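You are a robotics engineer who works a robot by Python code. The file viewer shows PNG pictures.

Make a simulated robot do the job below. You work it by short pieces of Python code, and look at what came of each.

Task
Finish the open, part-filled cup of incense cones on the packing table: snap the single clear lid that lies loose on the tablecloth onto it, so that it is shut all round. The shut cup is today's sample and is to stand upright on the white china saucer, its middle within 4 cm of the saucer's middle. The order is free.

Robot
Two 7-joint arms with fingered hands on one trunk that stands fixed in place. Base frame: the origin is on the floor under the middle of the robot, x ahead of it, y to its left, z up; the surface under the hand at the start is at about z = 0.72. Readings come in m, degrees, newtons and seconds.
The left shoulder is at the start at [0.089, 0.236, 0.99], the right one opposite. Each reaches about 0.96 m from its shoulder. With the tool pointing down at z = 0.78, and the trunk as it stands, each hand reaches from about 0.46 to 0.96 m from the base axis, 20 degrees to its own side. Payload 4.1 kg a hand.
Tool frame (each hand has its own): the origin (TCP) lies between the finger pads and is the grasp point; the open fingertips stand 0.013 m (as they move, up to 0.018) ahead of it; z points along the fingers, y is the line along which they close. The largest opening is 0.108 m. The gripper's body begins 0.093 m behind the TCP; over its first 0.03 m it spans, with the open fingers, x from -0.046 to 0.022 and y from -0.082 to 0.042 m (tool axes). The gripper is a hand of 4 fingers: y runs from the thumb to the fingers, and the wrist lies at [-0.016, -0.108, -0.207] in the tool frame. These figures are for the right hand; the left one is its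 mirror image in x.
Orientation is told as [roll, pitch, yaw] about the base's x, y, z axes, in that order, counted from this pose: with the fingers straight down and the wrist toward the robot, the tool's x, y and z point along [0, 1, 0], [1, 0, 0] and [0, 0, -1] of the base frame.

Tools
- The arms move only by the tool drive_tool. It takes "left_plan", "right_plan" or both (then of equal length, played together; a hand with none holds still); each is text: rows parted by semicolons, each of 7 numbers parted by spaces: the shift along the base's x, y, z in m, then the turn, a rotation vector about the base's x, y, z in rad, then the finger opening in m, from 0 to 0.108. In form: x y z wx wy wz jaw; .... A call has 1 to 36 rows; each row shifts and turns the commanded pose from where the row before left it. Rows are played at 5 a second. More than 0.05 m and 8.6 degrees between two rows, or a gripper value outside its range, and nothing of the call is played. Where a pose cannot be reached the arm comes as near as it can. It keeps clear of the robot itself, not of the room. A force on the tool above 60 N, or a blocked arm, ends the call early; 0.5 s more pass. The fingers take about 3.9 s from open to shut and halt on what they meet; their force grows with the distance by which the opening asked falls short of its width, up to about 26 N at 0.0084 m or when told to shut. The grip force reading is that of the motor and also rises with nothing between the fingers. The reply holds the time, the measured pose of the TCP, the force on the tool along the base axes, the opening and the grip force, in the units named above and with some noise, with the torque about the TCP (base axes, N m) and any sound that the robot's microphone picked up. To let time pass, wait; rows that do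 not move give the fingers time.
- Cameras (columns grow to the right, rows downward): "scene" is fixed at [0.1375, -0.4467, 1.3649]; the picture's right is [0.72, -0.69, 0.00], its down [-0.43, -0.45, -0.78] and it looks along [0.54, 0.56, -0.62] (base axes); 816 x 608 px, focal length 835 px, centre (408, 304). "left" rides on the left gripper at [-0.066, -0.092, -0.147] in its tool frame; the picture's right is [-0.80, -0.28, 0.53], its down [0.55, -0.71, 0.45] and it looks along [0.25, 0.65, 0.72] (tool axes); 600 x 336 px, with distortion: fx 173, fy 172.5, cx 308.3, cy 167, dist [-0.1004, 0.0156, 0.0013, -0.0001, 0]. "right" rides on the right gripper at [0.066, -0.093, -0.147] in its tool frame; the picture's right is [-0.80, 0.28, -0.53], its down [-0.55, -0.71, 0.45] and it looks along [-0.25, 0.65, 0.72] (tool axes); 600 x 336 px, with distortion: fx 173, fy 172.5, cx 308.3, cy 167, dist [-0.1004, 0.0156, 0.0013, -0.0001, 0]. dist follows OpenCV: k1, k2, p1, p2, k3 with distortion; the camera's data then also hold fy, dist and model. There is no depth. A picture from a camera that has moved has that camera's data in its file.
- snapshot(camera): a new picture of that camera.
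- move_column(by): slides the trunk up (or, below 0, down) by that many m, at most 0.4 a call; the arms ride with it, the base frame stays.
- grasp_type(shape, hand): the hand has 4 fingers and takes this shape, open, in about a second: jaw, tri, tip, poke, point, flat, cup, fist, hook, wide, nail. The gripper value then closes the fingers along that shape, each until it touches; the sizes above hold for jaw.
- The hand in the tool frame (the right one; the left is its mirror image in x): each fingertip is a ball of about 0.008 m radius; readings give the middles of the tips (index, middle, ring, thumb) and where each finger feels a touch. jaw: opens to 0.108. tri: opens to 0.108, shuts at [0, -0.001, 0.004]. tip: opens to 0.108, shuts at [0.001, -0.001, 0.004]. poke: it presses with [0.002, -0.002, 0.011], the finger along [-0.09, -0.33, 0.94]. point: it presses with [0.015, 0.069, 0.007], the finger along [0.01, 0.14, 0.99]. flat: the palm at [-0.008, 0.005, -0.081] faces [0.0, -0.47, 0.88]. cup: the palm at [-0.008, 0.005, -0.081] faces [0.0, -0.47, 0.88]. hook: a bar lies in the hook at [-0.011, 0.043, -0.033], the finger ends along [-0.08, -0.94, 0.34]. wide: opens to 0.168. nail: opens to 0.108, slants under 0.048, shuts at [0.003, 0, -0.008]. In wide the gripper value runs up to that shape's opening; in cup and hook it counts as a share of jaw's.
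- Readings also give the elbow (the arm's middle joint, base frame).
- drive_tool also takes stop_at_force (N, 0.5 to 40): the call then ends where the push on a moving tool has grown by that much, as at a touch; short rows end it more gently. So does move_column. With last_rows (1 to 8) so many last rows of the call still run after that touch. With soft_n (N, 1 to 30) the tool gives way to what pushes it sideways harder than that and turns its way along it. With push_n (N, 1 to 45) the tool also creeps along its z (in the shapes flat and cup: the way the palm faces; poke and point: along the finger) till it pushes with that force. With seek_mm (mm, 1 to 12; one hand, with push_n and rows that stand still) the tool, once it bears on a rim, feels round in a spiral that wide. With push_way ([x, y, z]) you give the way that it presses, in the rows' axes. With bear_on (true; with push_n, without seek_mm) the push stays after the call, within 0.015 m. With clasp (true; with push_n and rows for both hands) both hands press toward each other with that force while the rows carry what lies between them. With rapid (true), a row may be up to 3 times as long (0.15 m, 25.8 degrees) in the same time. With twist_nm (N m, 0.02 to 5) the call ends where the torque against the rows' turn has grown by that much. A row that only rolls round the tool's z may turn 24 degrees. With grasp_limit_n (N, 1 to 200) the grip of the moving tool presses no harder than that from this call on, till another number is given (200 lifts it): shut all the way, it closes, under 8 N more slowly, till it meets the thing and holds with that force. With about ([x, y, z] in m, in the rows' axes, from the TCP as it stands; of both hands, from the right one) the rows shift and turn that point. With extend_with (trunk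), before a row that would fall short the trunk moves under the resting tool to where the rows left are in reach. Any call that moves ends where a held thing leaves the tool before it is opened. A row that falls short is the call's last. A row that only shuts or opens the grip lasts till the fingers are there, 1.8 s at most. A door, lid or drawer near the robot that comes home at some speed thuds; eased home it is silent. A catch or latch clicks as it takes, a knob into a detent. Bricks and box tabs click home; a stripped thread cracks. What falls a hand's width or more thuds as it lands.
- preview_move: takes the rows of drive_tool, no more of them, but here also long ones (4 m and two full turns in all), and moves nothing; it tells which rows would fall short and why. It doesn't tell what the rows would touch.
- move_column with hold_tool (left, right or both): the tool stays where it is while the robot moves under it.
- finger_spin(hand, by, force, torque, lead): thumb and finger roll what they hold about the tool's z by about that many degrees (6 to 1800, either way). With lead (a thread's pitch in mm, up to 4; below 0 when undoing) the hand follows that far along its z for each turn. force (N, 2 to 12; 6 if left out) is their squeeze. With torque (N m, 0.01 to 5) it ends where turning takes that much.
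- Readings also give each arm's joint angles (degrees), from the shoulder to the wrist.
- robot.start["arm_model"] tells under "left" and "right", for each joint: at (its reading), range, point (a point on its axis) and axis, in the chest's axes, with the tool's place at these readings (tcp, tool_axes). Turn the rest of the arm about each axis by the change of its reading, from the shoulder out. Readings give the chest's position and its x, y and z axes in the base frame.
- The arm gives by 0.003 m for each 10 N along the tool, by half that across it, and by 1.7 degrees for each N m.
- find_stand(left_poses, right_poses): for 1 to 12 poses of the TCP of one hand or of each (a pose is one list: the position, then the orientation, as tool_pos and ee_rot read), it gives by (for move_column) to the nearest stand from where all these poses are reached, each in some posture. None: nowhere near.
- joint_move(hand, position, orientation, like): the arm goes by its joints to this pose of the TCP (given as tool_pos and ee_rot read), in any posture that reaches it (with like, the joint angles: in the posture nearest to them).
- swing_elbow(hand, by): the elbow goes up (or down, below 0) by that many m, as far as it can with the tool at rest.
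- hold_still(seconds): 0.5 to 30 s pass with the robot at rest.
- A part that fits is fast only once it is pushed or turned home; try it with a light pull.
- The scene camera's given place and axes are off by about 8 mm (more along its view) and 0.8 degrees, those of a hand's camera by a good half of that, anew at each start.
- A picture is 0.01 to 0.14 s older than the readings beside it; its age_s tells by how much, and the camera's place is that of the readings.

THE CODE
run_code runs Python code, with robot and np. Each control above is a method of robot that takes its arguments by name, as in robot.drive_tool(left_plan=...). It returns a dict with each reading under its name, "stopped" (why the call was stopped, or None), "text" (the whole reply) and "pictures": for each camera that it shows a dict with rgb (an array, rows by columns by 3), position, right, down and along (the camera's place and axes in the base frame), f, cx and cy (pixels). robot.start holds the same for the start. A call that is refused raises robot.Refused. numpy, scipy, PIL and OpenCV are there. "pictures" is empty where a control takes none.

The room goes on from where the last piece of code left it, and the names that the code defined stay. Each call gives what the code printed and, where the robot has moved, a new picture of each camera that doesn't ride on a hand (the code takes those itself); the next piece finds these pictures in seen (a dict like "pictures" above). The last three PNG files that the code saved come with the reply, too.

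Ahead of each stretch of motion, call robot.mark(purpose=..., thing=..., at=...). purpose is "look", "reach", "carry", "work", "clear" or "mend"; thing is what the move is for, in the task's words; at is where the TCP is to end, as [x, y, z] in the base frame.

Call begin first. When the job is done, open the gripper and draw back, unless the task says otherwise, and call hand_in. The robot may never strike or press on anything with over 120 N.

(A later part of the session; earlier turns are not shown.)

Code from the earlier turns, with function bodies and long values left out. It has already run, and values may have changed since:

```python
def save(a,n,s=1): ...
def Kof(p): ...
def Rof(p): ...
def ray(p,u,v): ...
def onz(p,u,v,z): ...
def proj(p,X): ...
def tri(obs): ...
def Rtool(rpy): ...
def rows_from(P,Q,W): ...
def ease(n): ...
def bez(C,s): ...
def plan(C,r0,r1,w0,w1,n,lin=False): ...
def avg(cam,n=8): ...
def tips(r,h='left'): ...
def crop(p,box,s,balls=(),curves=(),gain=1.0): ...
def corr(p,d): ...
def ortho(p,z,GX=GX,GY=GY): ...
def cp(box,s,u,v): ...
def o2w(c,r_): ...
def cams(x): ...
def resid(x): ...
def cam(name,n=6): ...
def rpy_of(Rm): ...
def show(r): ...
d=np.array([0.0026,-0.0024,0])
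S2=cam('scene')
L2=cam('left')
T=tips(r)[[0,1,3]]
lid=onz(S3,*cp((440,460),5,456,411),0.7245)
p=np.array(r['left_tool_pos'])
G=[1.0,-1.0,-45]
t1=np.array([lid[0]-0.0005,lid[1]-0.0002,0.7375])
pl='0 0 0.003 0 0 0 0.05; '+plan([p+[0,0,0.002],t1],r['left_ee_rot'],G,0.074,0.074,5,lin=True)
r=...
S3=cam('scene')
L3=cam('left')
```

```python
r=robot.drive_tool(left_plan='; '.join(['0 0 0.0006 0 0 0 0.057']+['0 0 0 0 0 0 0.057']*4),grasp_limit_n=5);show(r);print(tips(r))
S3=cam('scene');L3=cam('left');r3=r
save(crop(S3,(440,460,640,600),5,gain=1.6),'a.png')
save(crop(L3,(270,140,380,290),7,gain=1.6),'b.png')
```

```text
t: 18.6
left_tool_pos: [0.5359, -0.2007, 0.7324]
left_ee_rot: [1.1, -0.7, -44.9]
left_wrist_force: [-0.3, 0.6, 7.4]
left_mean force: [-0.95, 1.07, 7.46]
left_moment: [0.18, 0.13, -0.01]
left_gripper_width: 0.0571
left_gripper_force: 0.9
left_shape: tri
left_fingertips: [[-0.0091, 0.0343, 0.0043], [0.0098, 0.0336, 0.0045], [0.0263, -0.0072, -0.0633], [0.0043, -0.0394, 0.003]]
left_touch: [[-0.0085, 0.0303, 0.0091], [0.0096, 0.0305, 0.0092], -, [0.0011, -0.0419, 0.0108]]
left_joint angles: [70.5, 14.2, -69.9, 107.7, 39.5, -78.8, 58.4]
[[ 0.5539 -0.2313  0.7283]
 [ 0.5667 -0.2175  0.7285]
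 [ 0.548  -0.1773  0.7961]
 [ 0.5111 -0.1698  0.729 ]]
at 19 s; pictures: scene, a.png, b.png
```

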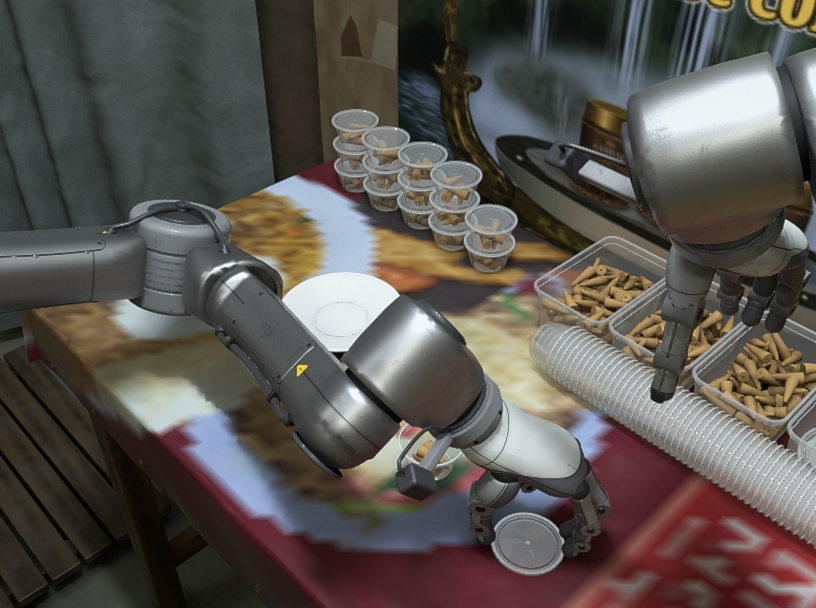

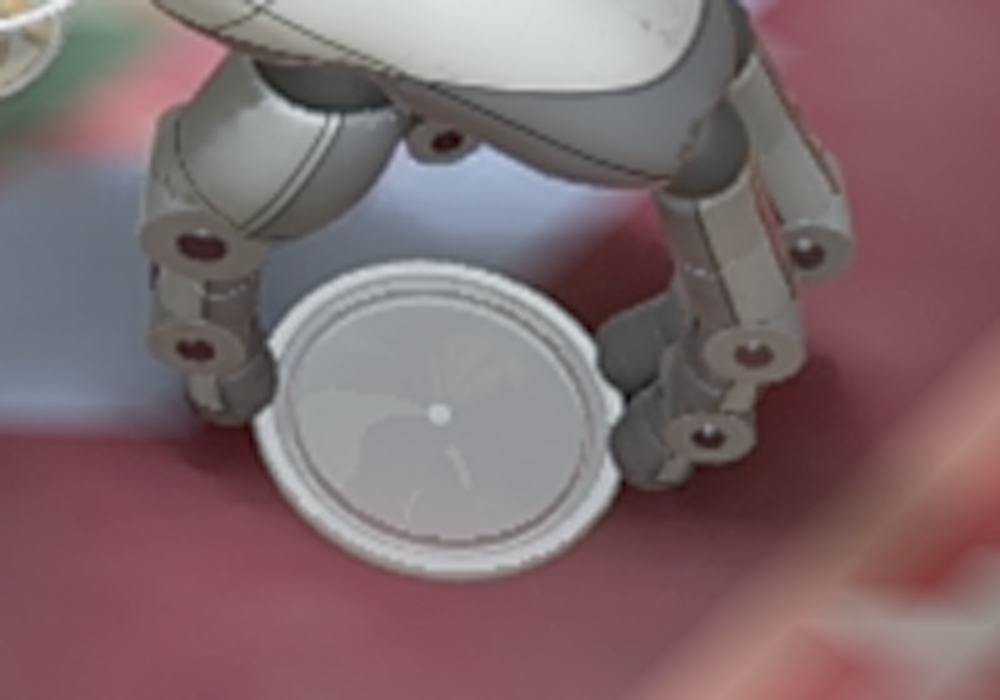

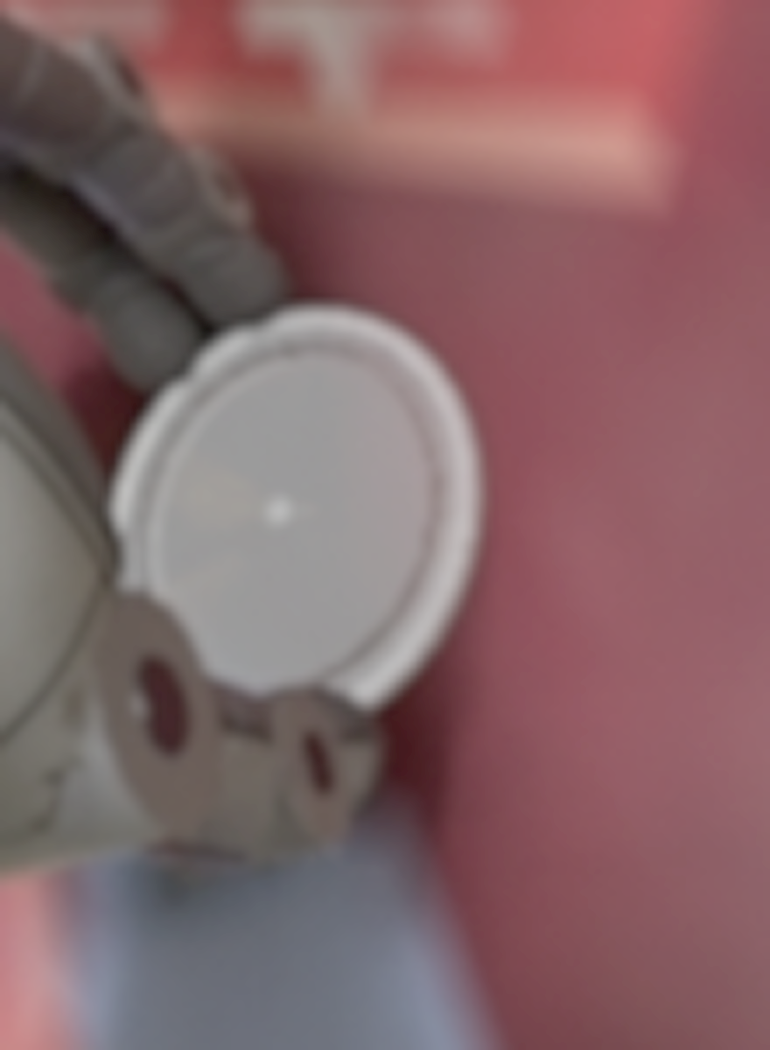

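```python
r=robot.drive_tool(left_plan='; '.join(['0 0 0 0 0 0 0.053']*4),grasp_limit_n=5);show(r);print(tips(r))
S3=cam('scene');L3=cam('left');r3=r
save(crop(S3,(450,480,620,590),7,gain=1.8),'a.png')
save(crop(L3,(270,140,380,290),7,gain=1.6),'b.png')
```

```text
t: 19.9
left_tool_pos: [0.5363, -0.2004, 0.7337]
left_ee_rot: [1.1, -0.7, -44.9]
left_wrist_force: [-1.1, 1.0, 8.4]
left_mean force: [-0.33, 0.52, 8.4]
left_moment: [0.18, 0.14, -0.01]
left_gripper_width: 0.0499
left_gripper_force: 1.0
left_shape: tri
left_fingertips: [[-0.0104, 0.033, 0.0051], [0.0089, 0.0321, 0.0038], [0.0267, -0.0057, -0.0674], [0.0025, -0.0321, 0.002]]
left_touch: [[-0.0097, 0.0292, 0.0098], [0.0091, 0.0296, 0.0098], -, [0.0028, -0.0325, 0.0086]]
left_joint angles: [70.6, 14.2, -69.9, 107.7, 39.5, -78.8, 58.5]
[[ 0.5524 -0.231   0.7288]
 [ 0.5654 -0.2167  0.7305]
 [ 0.5496 -0.1778  0.8015]
 [ 0.5154 -0.176   0.7314]]
at 20 s; pictures: scene, a.png, b.png
```

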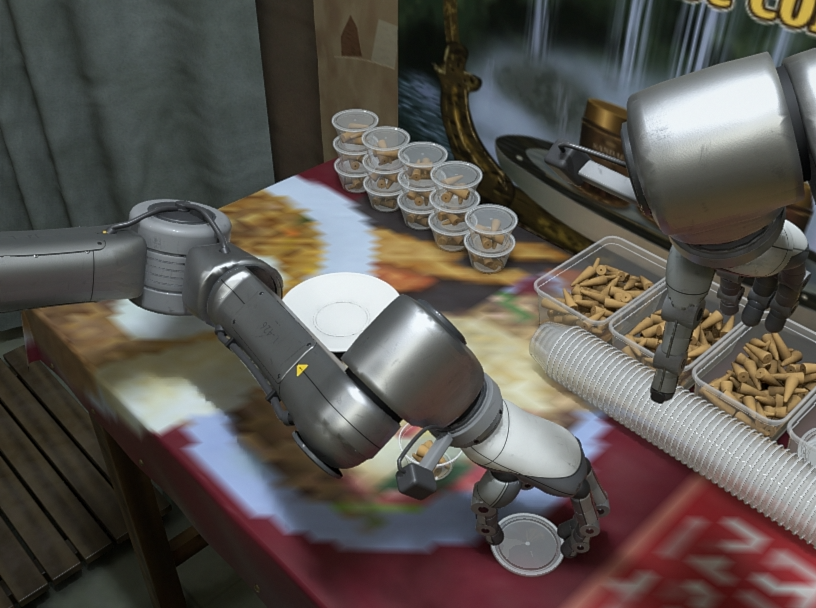

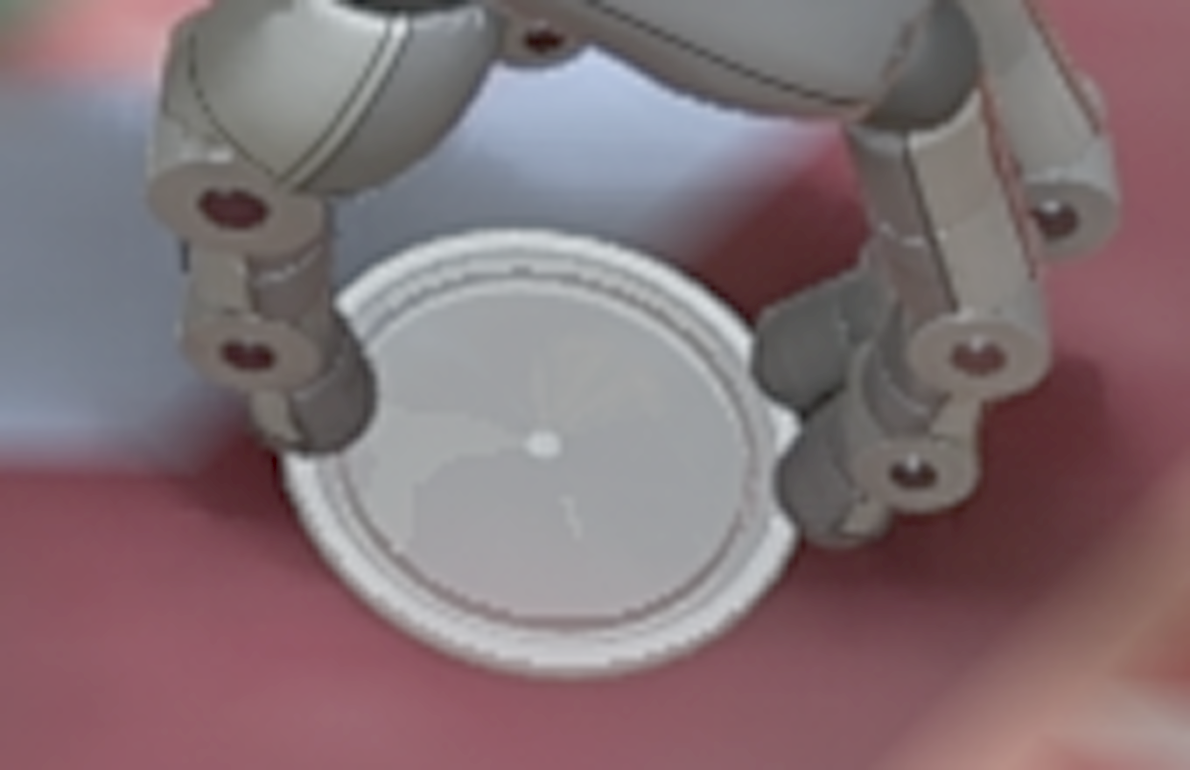

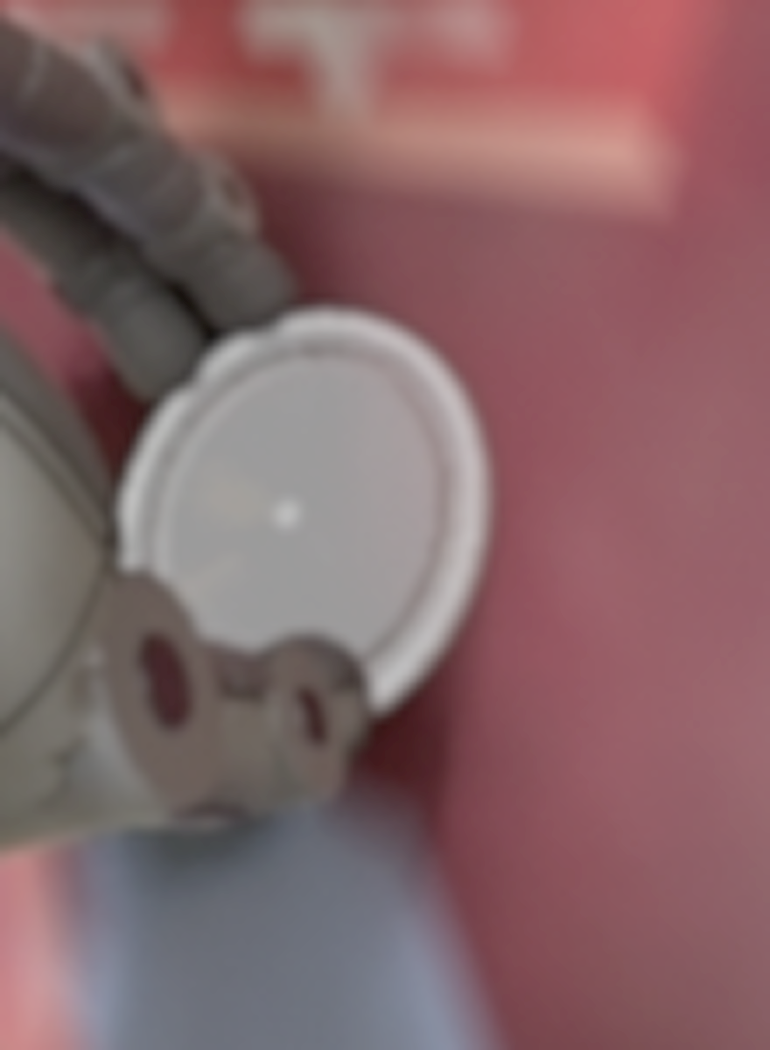

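```python
robot.mark(purpose='mend',thing='the clear lid',at=[0.535,-0.198,0.725])
r=robot.drive_tool(left_plan='0 0 0.006 0 0 0 0.053; 0 0 0.01 0 0 0 0.06');show(r)
r=robot.grasp_type(shape='nail',hand='left');show(r)
r=robot.drive_tool(left_plan=plan([np.zeros(3),np.array([0,0,-0.005])],[1.0,-1.0,-45],[0,0,-45],0.066,0.066,8,lin=True),grasp_limit_n=200);show(r);print(tips(r))
S3=cam('scene');L3=cam('left');r3=r
save(crop(S3,(450,460,620,590),7,gain=1.8),'a.png')
save(crop(L3,(270,140,380,290),7,gain=1.6),'b.png')
```

```text
t: 20.8
left_tool_pos: [0.5377, -0.201, 0.7435]
left_ee_rot: [0.9, -1.0, -44.9]
left_wrist_force: [-0.6, 0.1, 0.1]
left_moment: [0.03, 0.0, 0.01]
left_gripper_width: 0.0573
left_gripper_force: 0.0
left_shape: tri
left_fingertips: [[-0.0105, 0.0378, 0.0049], [0.0093, 0.0376, 0.0038], [0.0275, -0.0069, -0.0592], [0.0036, -0.0372, 0.0035]]
left_joint angles: [71.3, 14.4, -68.9, 108.2, 40.4, -79.5, 58.4]
t: 21.7
left_tool_pos: [0.5378, -0.201, 0.7435]
left_ee_rot: [0.9, -1.0, -45.0]
left_wrist_force: [-0.6, 0.0, -0.3]
left_moment: [0.02, -0.02, -0.01]
left_gripper_width: 0.1046
left_gripper_force: 0.0
left_shape: nail
left_fingertips: [[0.0003, 0.061, 0.0033], [0.0099, -0.0036, -0.0463], [0.0275, -0.0069, -0.0592], [0.0071, -0.0602, 0.0022]]
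left_joint angles: [71.3, 14.4, -68.9, 108.2, 40.4, -79.5, 58.4]
t: 23.8
left_tool_pos: [0.5372, -0.1995, 0.7414]
left_ee_rot: [0.2, -0.2, -45.0]
left_wrist_force: [0.3, 1.0, 0.1]
left_moment: [-0.01, 0.0, 0.0]
left_gripper_width: 0.0666
left_gripper_force: 0.0
left_shape: nail
left_fingertips: [[0.0005, 0.0399, 0.0017], [0.0097, -0.004, -0.051], [0.0275, -0.0069, -0.0592], [0.0043, -0.0413, -0.0002]]
left_joint angles: [71.1, 14.4, -68.6, 107.7, 41.5, -79.3, 58.0]
[[ 0.5658 -0.2274  0.7398]
 [ 0.541  -0.1898  0.7924]
 [ 0.5515 -0.1752  0.8007]
 [ 0.511  -0.1673  0.7415]]
at 24 s; pictures: scene, a.png, b.png
```

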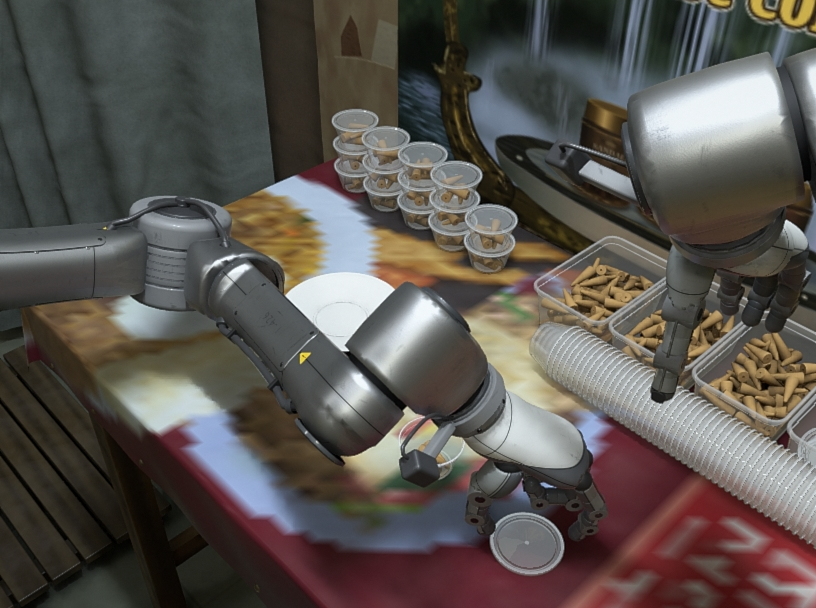

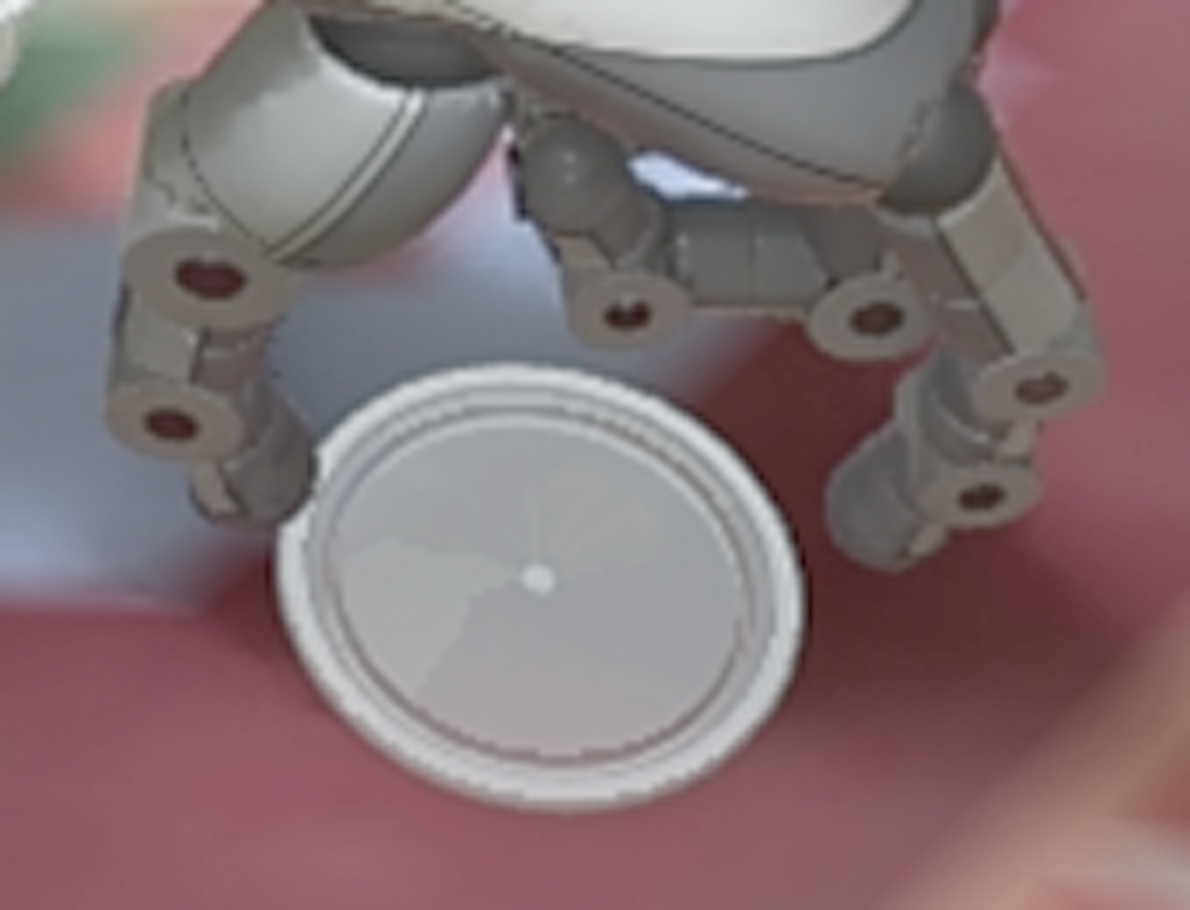

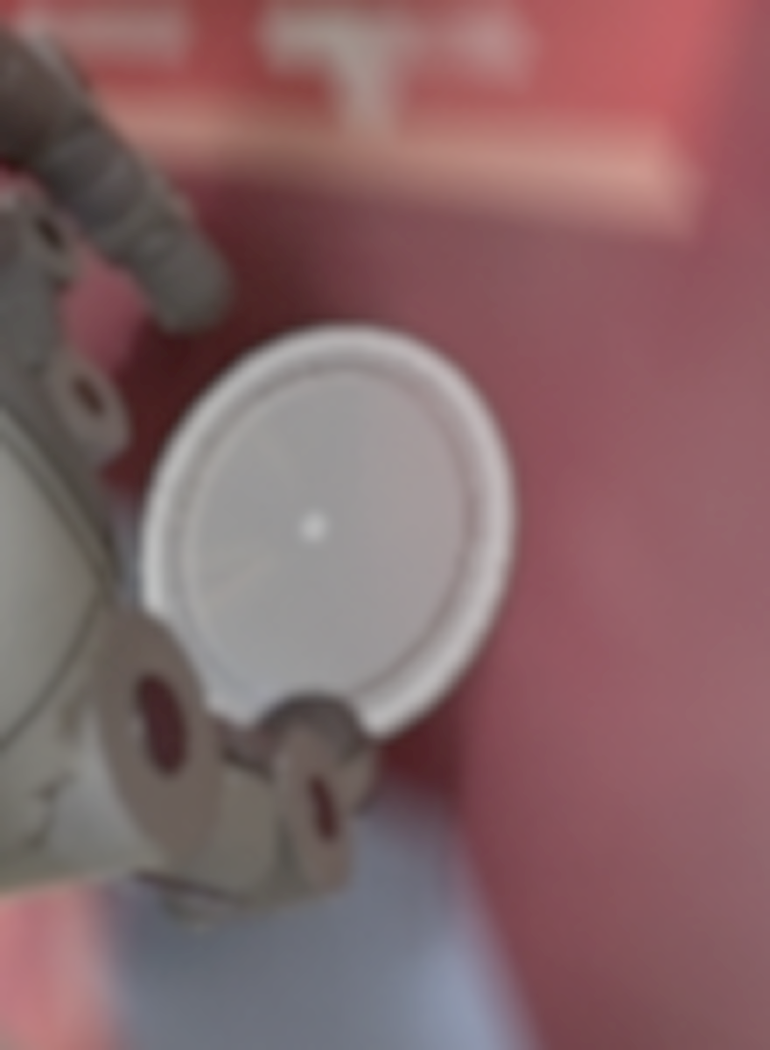

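```python
a=onz(S3,*cp((450,460),7,538,578),0.7245);b=onz(L3,*cp((270,140),7,314,526),0.7245);print(a,b)
lid=(a+b)/2
mid=tips(r)[[0,3]].mean(0);d=lid-mid;d[2]=-0.004;print(mid,d)
robot.mark(purpose='reach',thing='the clear lid',at=[float(lid[0]),float(lid[1]),0.729])
pl=plan([np.zeros(3),d],[0,0,-45],[0,-0.8,-45],0.066,0.066,2,lin=True)+'; 0 0 -0.002 0 0 0 0.066'*3+'; 0 0 -0.001 0 0 0 0.066'*7
r=robot.drive_tool(left_plan=pl,stop_at_force=4);show(r);print(tips(r),tips(r)[[0,3]].mean(0))
S3=cam('scene');L3=cam('left');r3=r
save(crop(S3,(450,460,620,590),7,gain=1.8),'a.png')
save(crop(L3,(270,140,380,290),7,gain=1.6),'b.png')
```

```text
[ 0.5353 -0.1978  0.7245] [ 0.5347 -0.1978  0.7245]
[ 0.5384 -0.1973  0.7407] [-0.0034 -0.0005 -0.004 ]
t: 26.0
left_tool_pos: [0.5335, -0.1997, 0.7304]
left_ee_rot: [0.3, -0.6, -44.9]
left_wrist_force: [0.0, -0.3, 0.4]
left_moment: [0.01, 0.02, 0.04]
left_gripper_width: 0.0664
left_gripper_force: 0.1
left_shape: nail
left_fingertips: [[0.0005, 0.0399, 0.0017], [0.0097, -0.004, -0.051], [0.0275, -0.0069, -0.0592], [0.0043, -0.0413, -0.0002]]
left_touch: [-, -, -, [-0.0002, -0.0447, 0.0101]]
left_joint angles: [69.8, 14.3, -69.6, 108.1, 39.5, -78.7, 58.5]
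stopped in row 8 (left hand): the force on the tool changed by as much as was asked; the commanded pose now lies on the row's line, as far along as the tool got
[[ 0.5621 -0.2275  0.7291]
 [ 0.5369 -0.1898  0.7814]
 [ 0.5474 -0.1751  0.7897]
 [ 0.5073 -0.1675  0.7302]] [ 0.5347 -0.1975  0.7297]
at 26 s; pictures: scene, a.png, b.png
```

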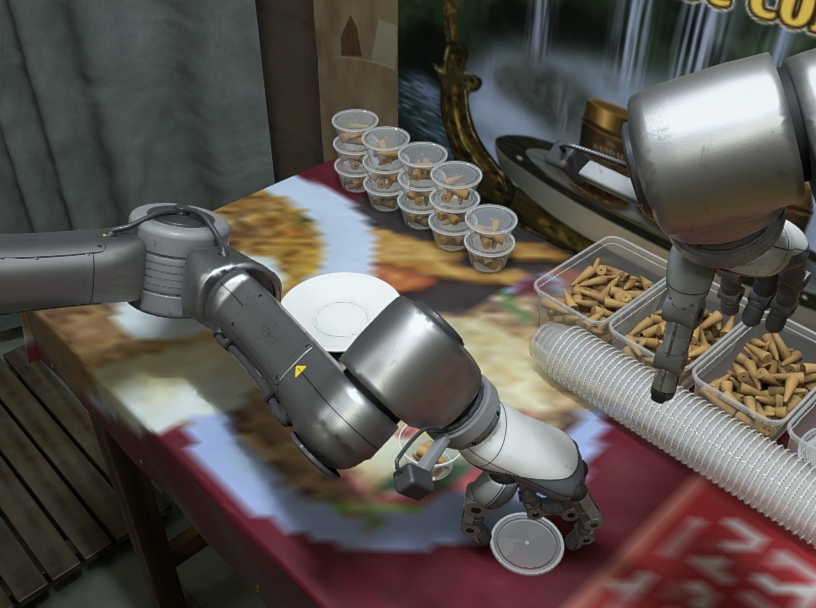

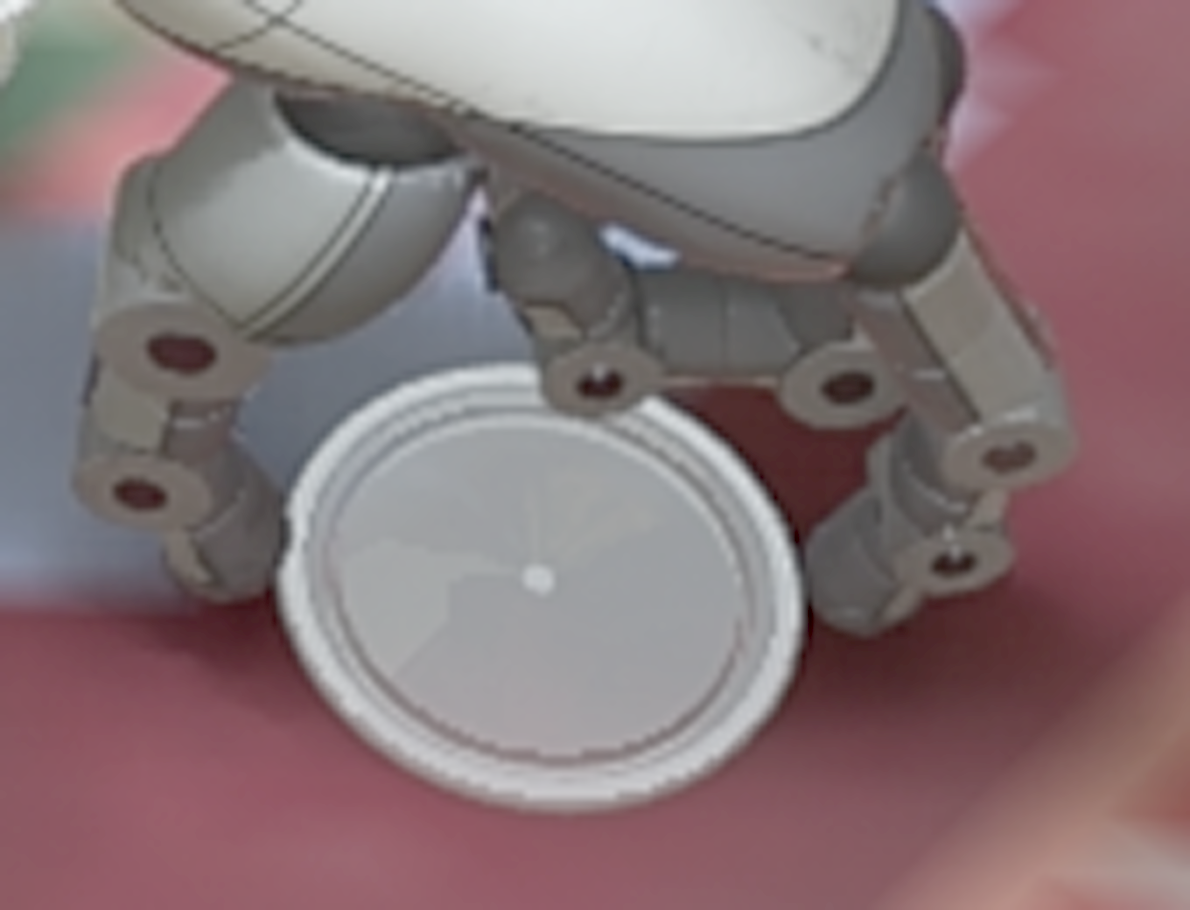

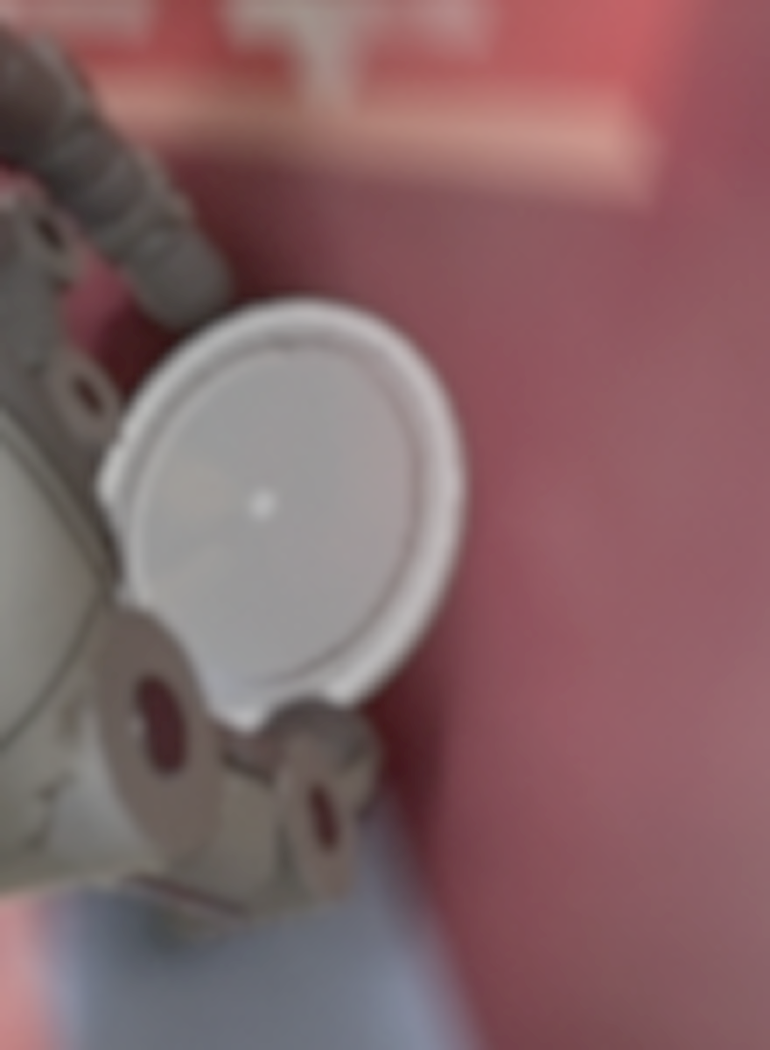

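```python
def pics(box=(450,470,620,590)):
    global S3,L3
    S3=cam('scene');L3=cam('left')
    save(crop(S3,box,7,gain=1.8),'a.png')
    save(crop(L3,(270,140,380,290),7,gain=1.6),'b.png')
r=robot.drive_tool(left_plan='; '.join(['0 0 -0.0015 0 0 0 0.066']+['0 0 0 0 0 0 0.060']*6),grasp_limit_n=8,push_n=5);show(r);print(tips(r))
pics()
```

```text
t: 28.1
left_tool_pos: [0.5341, -0.2001, 0.7283]
left_ee_rot: [0.3, -0.7, -45.0]
left_wrist_force: [0.6, 0.6, 4.5]
left_mean force: [0.07, 0.39, 5.24]
left_moment: [-0.01, -0.04, -0.02]
left_gripper_width: 0.0617
left_gripper_force: 6.3
left_shape: nail
left_fingertips: [[-0.001, 0.0327, -0.0004], [0.0089, -0.0031, -0.0637], [0.027, -0.0052, -0.0717], [0.0029, -0.0338, -0.003]]
left_touch: [[0.0012, 0.0332, 0.0067], -, -, [0.0055, -0.0327, 0.0059]]
left_joint angles: [69.7, 14.2, -69.7, 108.0, 39.2, -78.5, 58.5]
[[ 0.5565 -0.2239  0.7291]
 [ 0.5374 -0.1913  0.792 ]
 [ 0.5486 -0.177   0.8001]
 [ 0.5122 -0.1741  0.7309]]
at 28 s; pictures: scene, a.png, b.png
```

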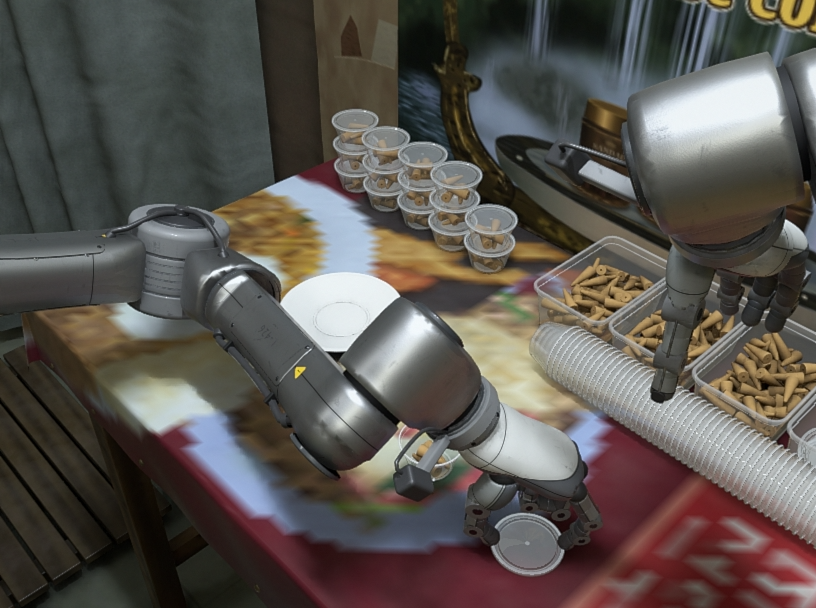

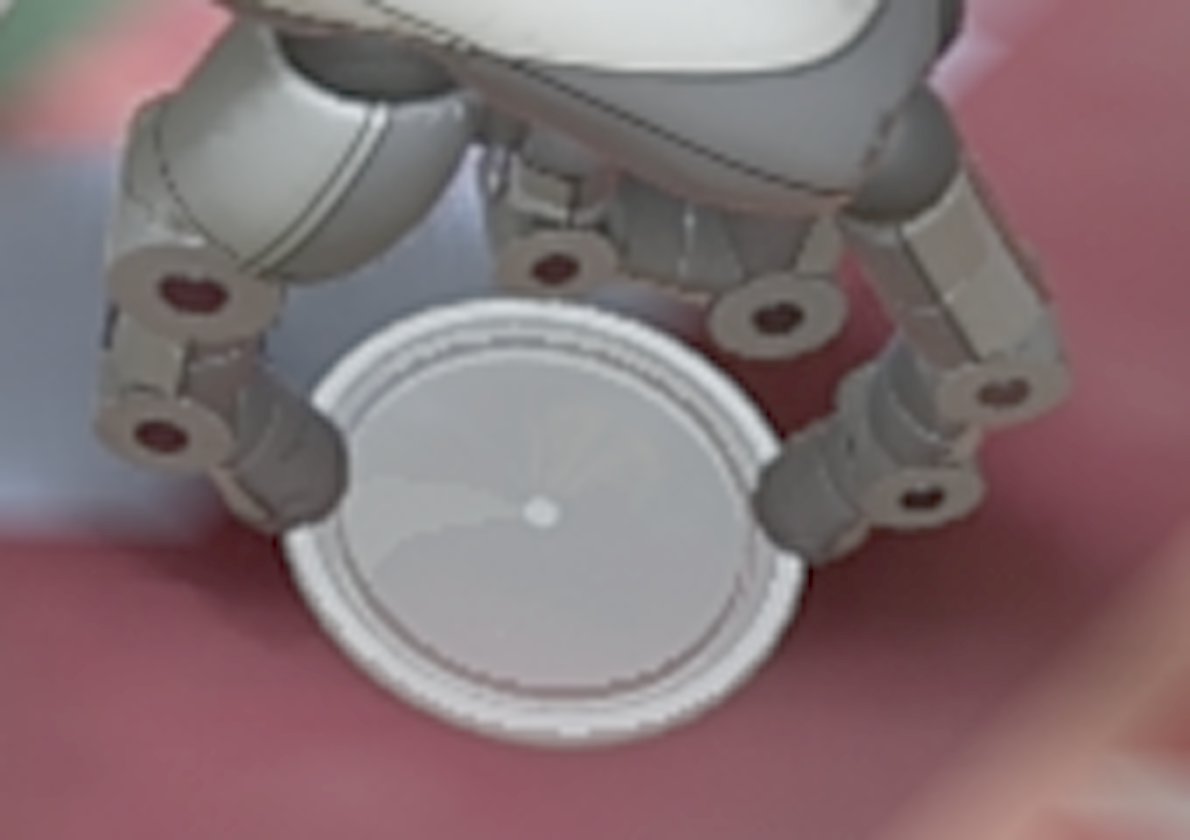

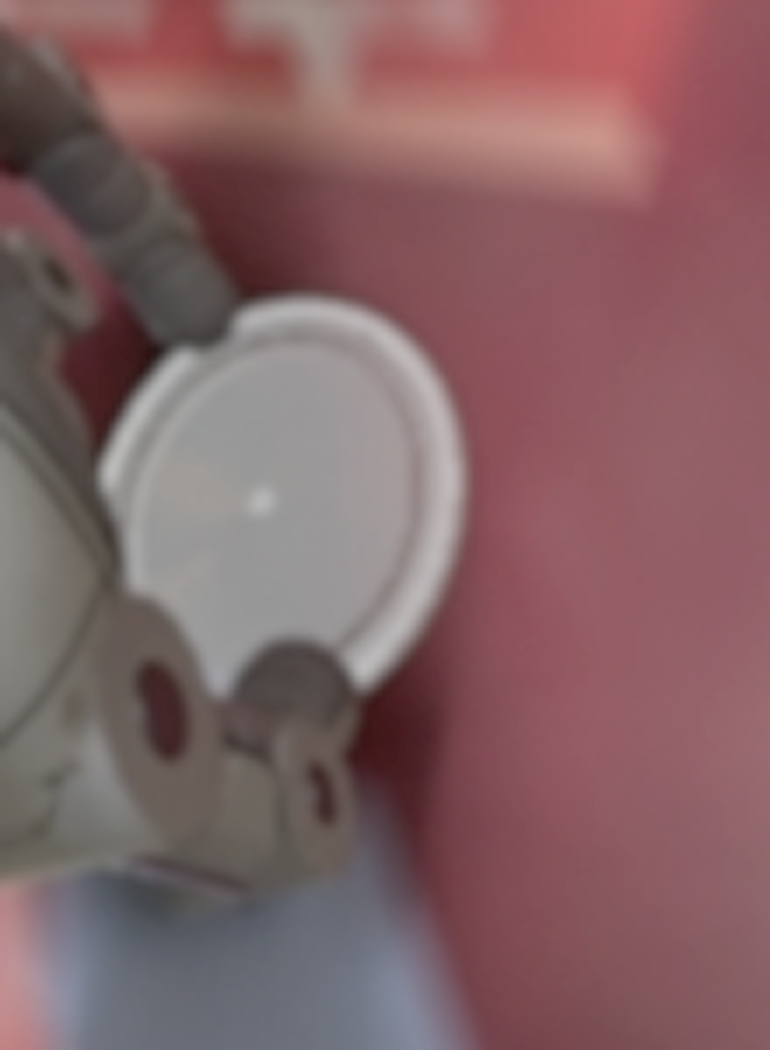

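```python
robot.mark(purpose='carry',thing='the clear lid',at=[0.536,-0.075,0.765])
r=robot.drive_tool(left_plan='; '.join(['0 0 0.003 0 0 0 0.060','0 0 0.005 0 0 0 0.060']+['0 0 0.008 0 0 0 0.060']*2));show(r);print(tips(r))
pics((450,450,620,590))
```

```text
t: 29.4
left_tool_pos: [0.5331, -0.2009, 0.7512]
left_ee_rot: [0.3, -0.7, -45.1]
left_wrist_force: [0.2, 0.3, 0.2]
left_moment: [0.0, -0.02, 0.0]
left_gripper_width: 0.0592
left_gripper_force: 0.0
left_shape: nail
left_fingertips: [[0.0006, 0.0371, -0.0019], [0.0089, -0.0043, -0.0521], [0.0268, -0.0076, -0.0618], [0.0033, -0.0388, -0.0031]]
left_joint angles: [71.4, 14.5, -67.7, 109.0, 41.5, -80.4, 58.4]
stopped in row 4 (left hand): the held thing left the tool; the commanded pose is now the measured one
[[ 0.5597 -0.2267  0.7536]
 [ 0.5357 -0.1913  0.8033]
 [ 0.546  -0.1763  0.813 ]
 [ 0.508  -0.1711  0.7538]]
at 29 s; pictures: scene, a.png, b.png
```

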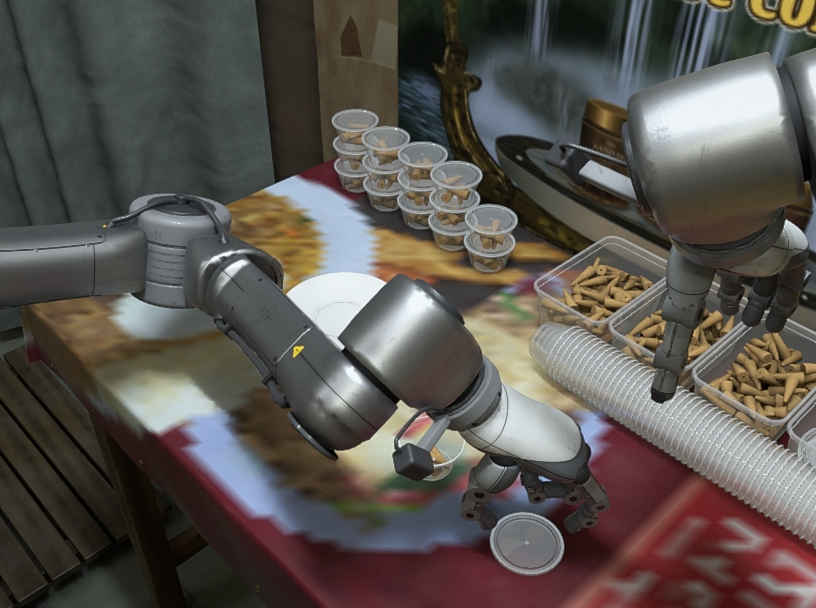

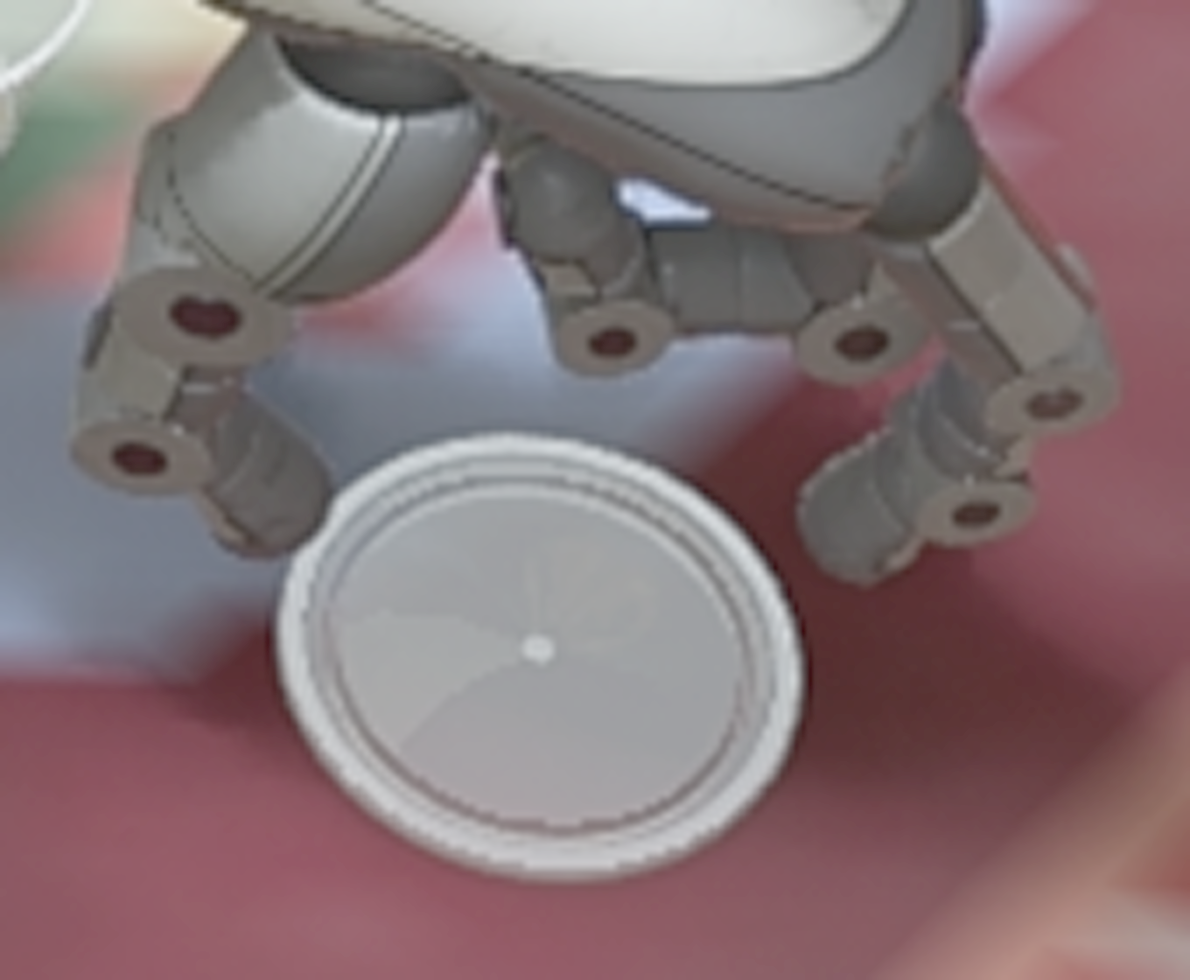

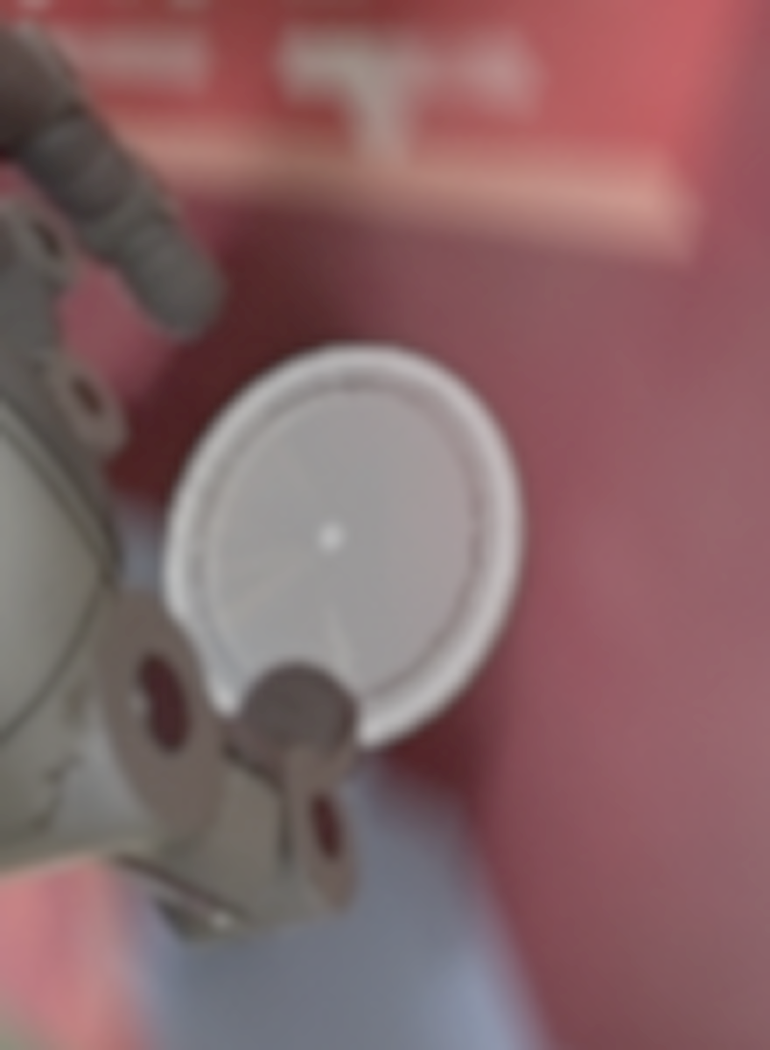

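```python
mid=tips(r)[[0,3]].mean(0);d=lid-mid;d[2]=-0.018;print(mid,d)
robot.mark(purpose='mend',thing='the clear lid',at=[float(lid[0]),float(lid[1]),0.726])
pl=plan([np.zeros(3),d],[0,-0.7,-45],[0,-0.3,-45],0.056,0.056,4,lin=True)+'; 0 0 -0.002 0 0 0 0.056'*2+'; 0 0 -0.001 0 0 0 0.056'*9
r=robot.drive_tool(left_plan=pl,stop_at_force=4);show(r);print(tips(r),tips(r)[[0,3]].mean(0))
pics()
```

```text
[ 0.5339 -0.1989  0.7537] [ 0.0012  0.0011 -0.018 ]
t: 32.4
left_tool_pos: [0.535, -0.1976, 0.727]
left_ee_rot: [0.3, -0.7, -45.1]
left_wrist_force: [0.3, 0.1, 1.8]
left_moment: [-0.05, -0.04, 0.0]
left_gripper_width: 0.0561
left_gripper_force: 0.1
left_shape: nail
left_fingertips: [[-0.001, 0.036, -0.0022], [0.0087, -0.0042, -0.0508], [0.0278, -0.0076, -0.0599], [0.0028, -0.0365, -0.0054]]
left_touch: [[0.0, 0.0338, 0.0025], -, -, -]
left_joint angles: [69.2, 14.3, -69.5, 108.0, 39.1, -78.6, 57.9]
stopped in row 13 (left hand): the force on the tool changed by as much as was asked; the commanded pose now lies on the row's line, as far along as the tool got
[[ 0.5597 -0.2238  0.7296]
 [ 0.5376 -0.1882  0.7778]
 [ 0.5486 -0.1723  0.7869]
 [ 0.5112 -0.1697  0.732 ]] [ 0.5354 -0.1968  0.7308]
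at 32 s; pictures: scene, a.png, b.png
```

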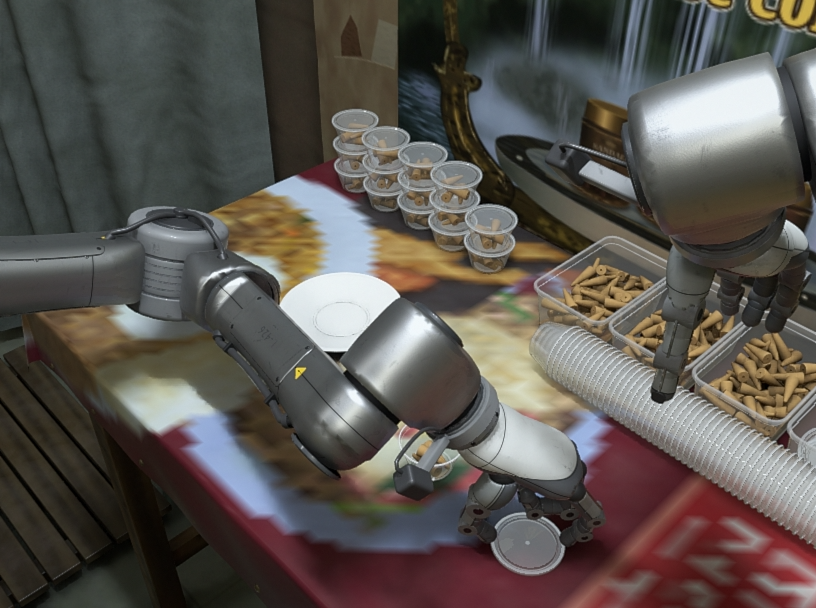

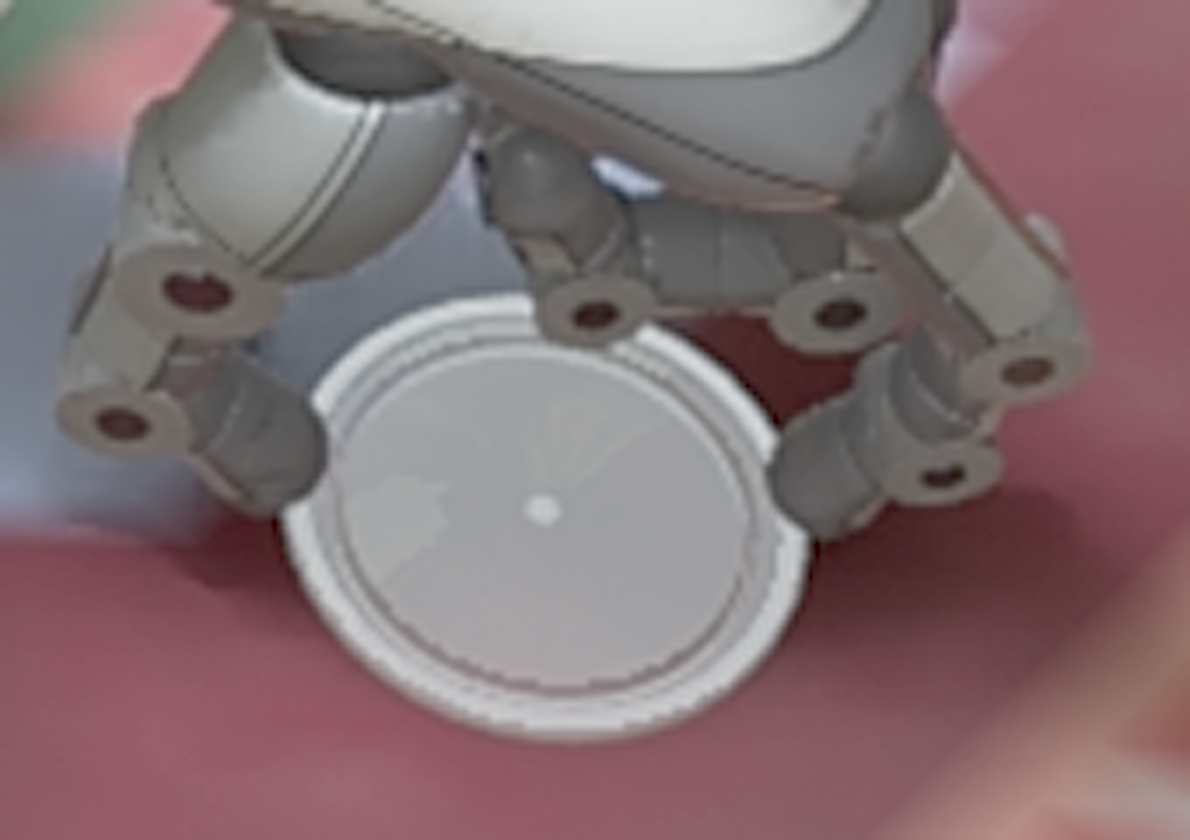

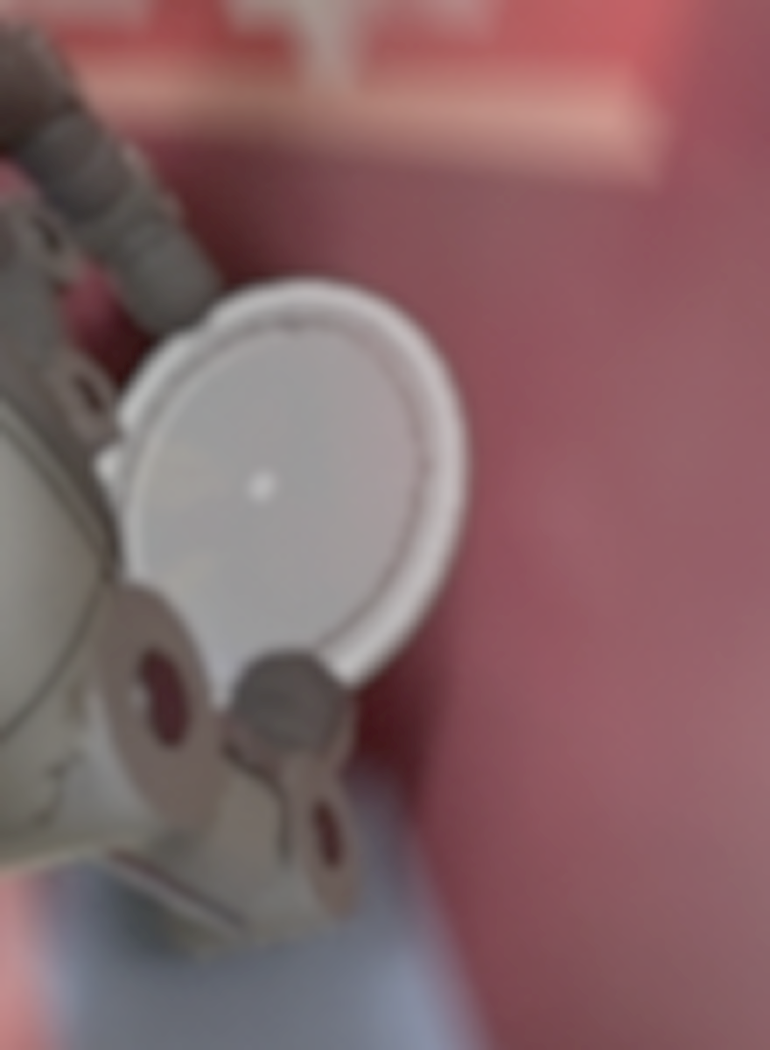

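```python
pl=plan([np.zeros(3),np.array([0,-0.0005,-0.0012])],[0,-0.3,-45],[0,-0.8,-45],0.056,0.056,2,lin=True)+'; 0 0 0 0 0 0 0.056'*2+'; 0 0 0 0 0 0 0'*4
r=robot.drive_tool(left_plan=pl,grasp_limit_n=9,push_n=4);show(r);print(tips(r))
pics()
```

```text
t: 34.9
left_tool_pos: [0.535, -0.1977, 0.7266]
left_ee_rot: [0.3, -0.6, -45.1]
left_wrist_force: [0.4, -0.7, 2.3]
left_mean force: [0.07, 0.04, 4.05]
left_moment: [0.07, 0.06, 0.01]
left_gripper_width: 0.0531
left_gripper_force: 9.1
left_shape: nail
left_fingertips: [[-0.0009, 0.0342, -0.0062], [0.0094, -0.0038, -0.0618], [0.027, -0.0057, -0.0698], [0.0028, -0.0365, -0.0054]]
left_touch: [[0.0009, 0.034, 0.0022], -, -, [0.003, -0.0343, 0.003]]
left_joint angles: [69.2, 14.3, -69.5, 107.9, 39.1, -78.6, 57.9]
[[ 0.5584 -0.2225  0.7332]
 [ 0.5383 -0.1881  0.7884]
 [ 0.5493 -0.1743  0.7965]
 [ 0.5112 -0.1699  0.7316]]
at 35 s; pictures: scene, a.png, b.png
```

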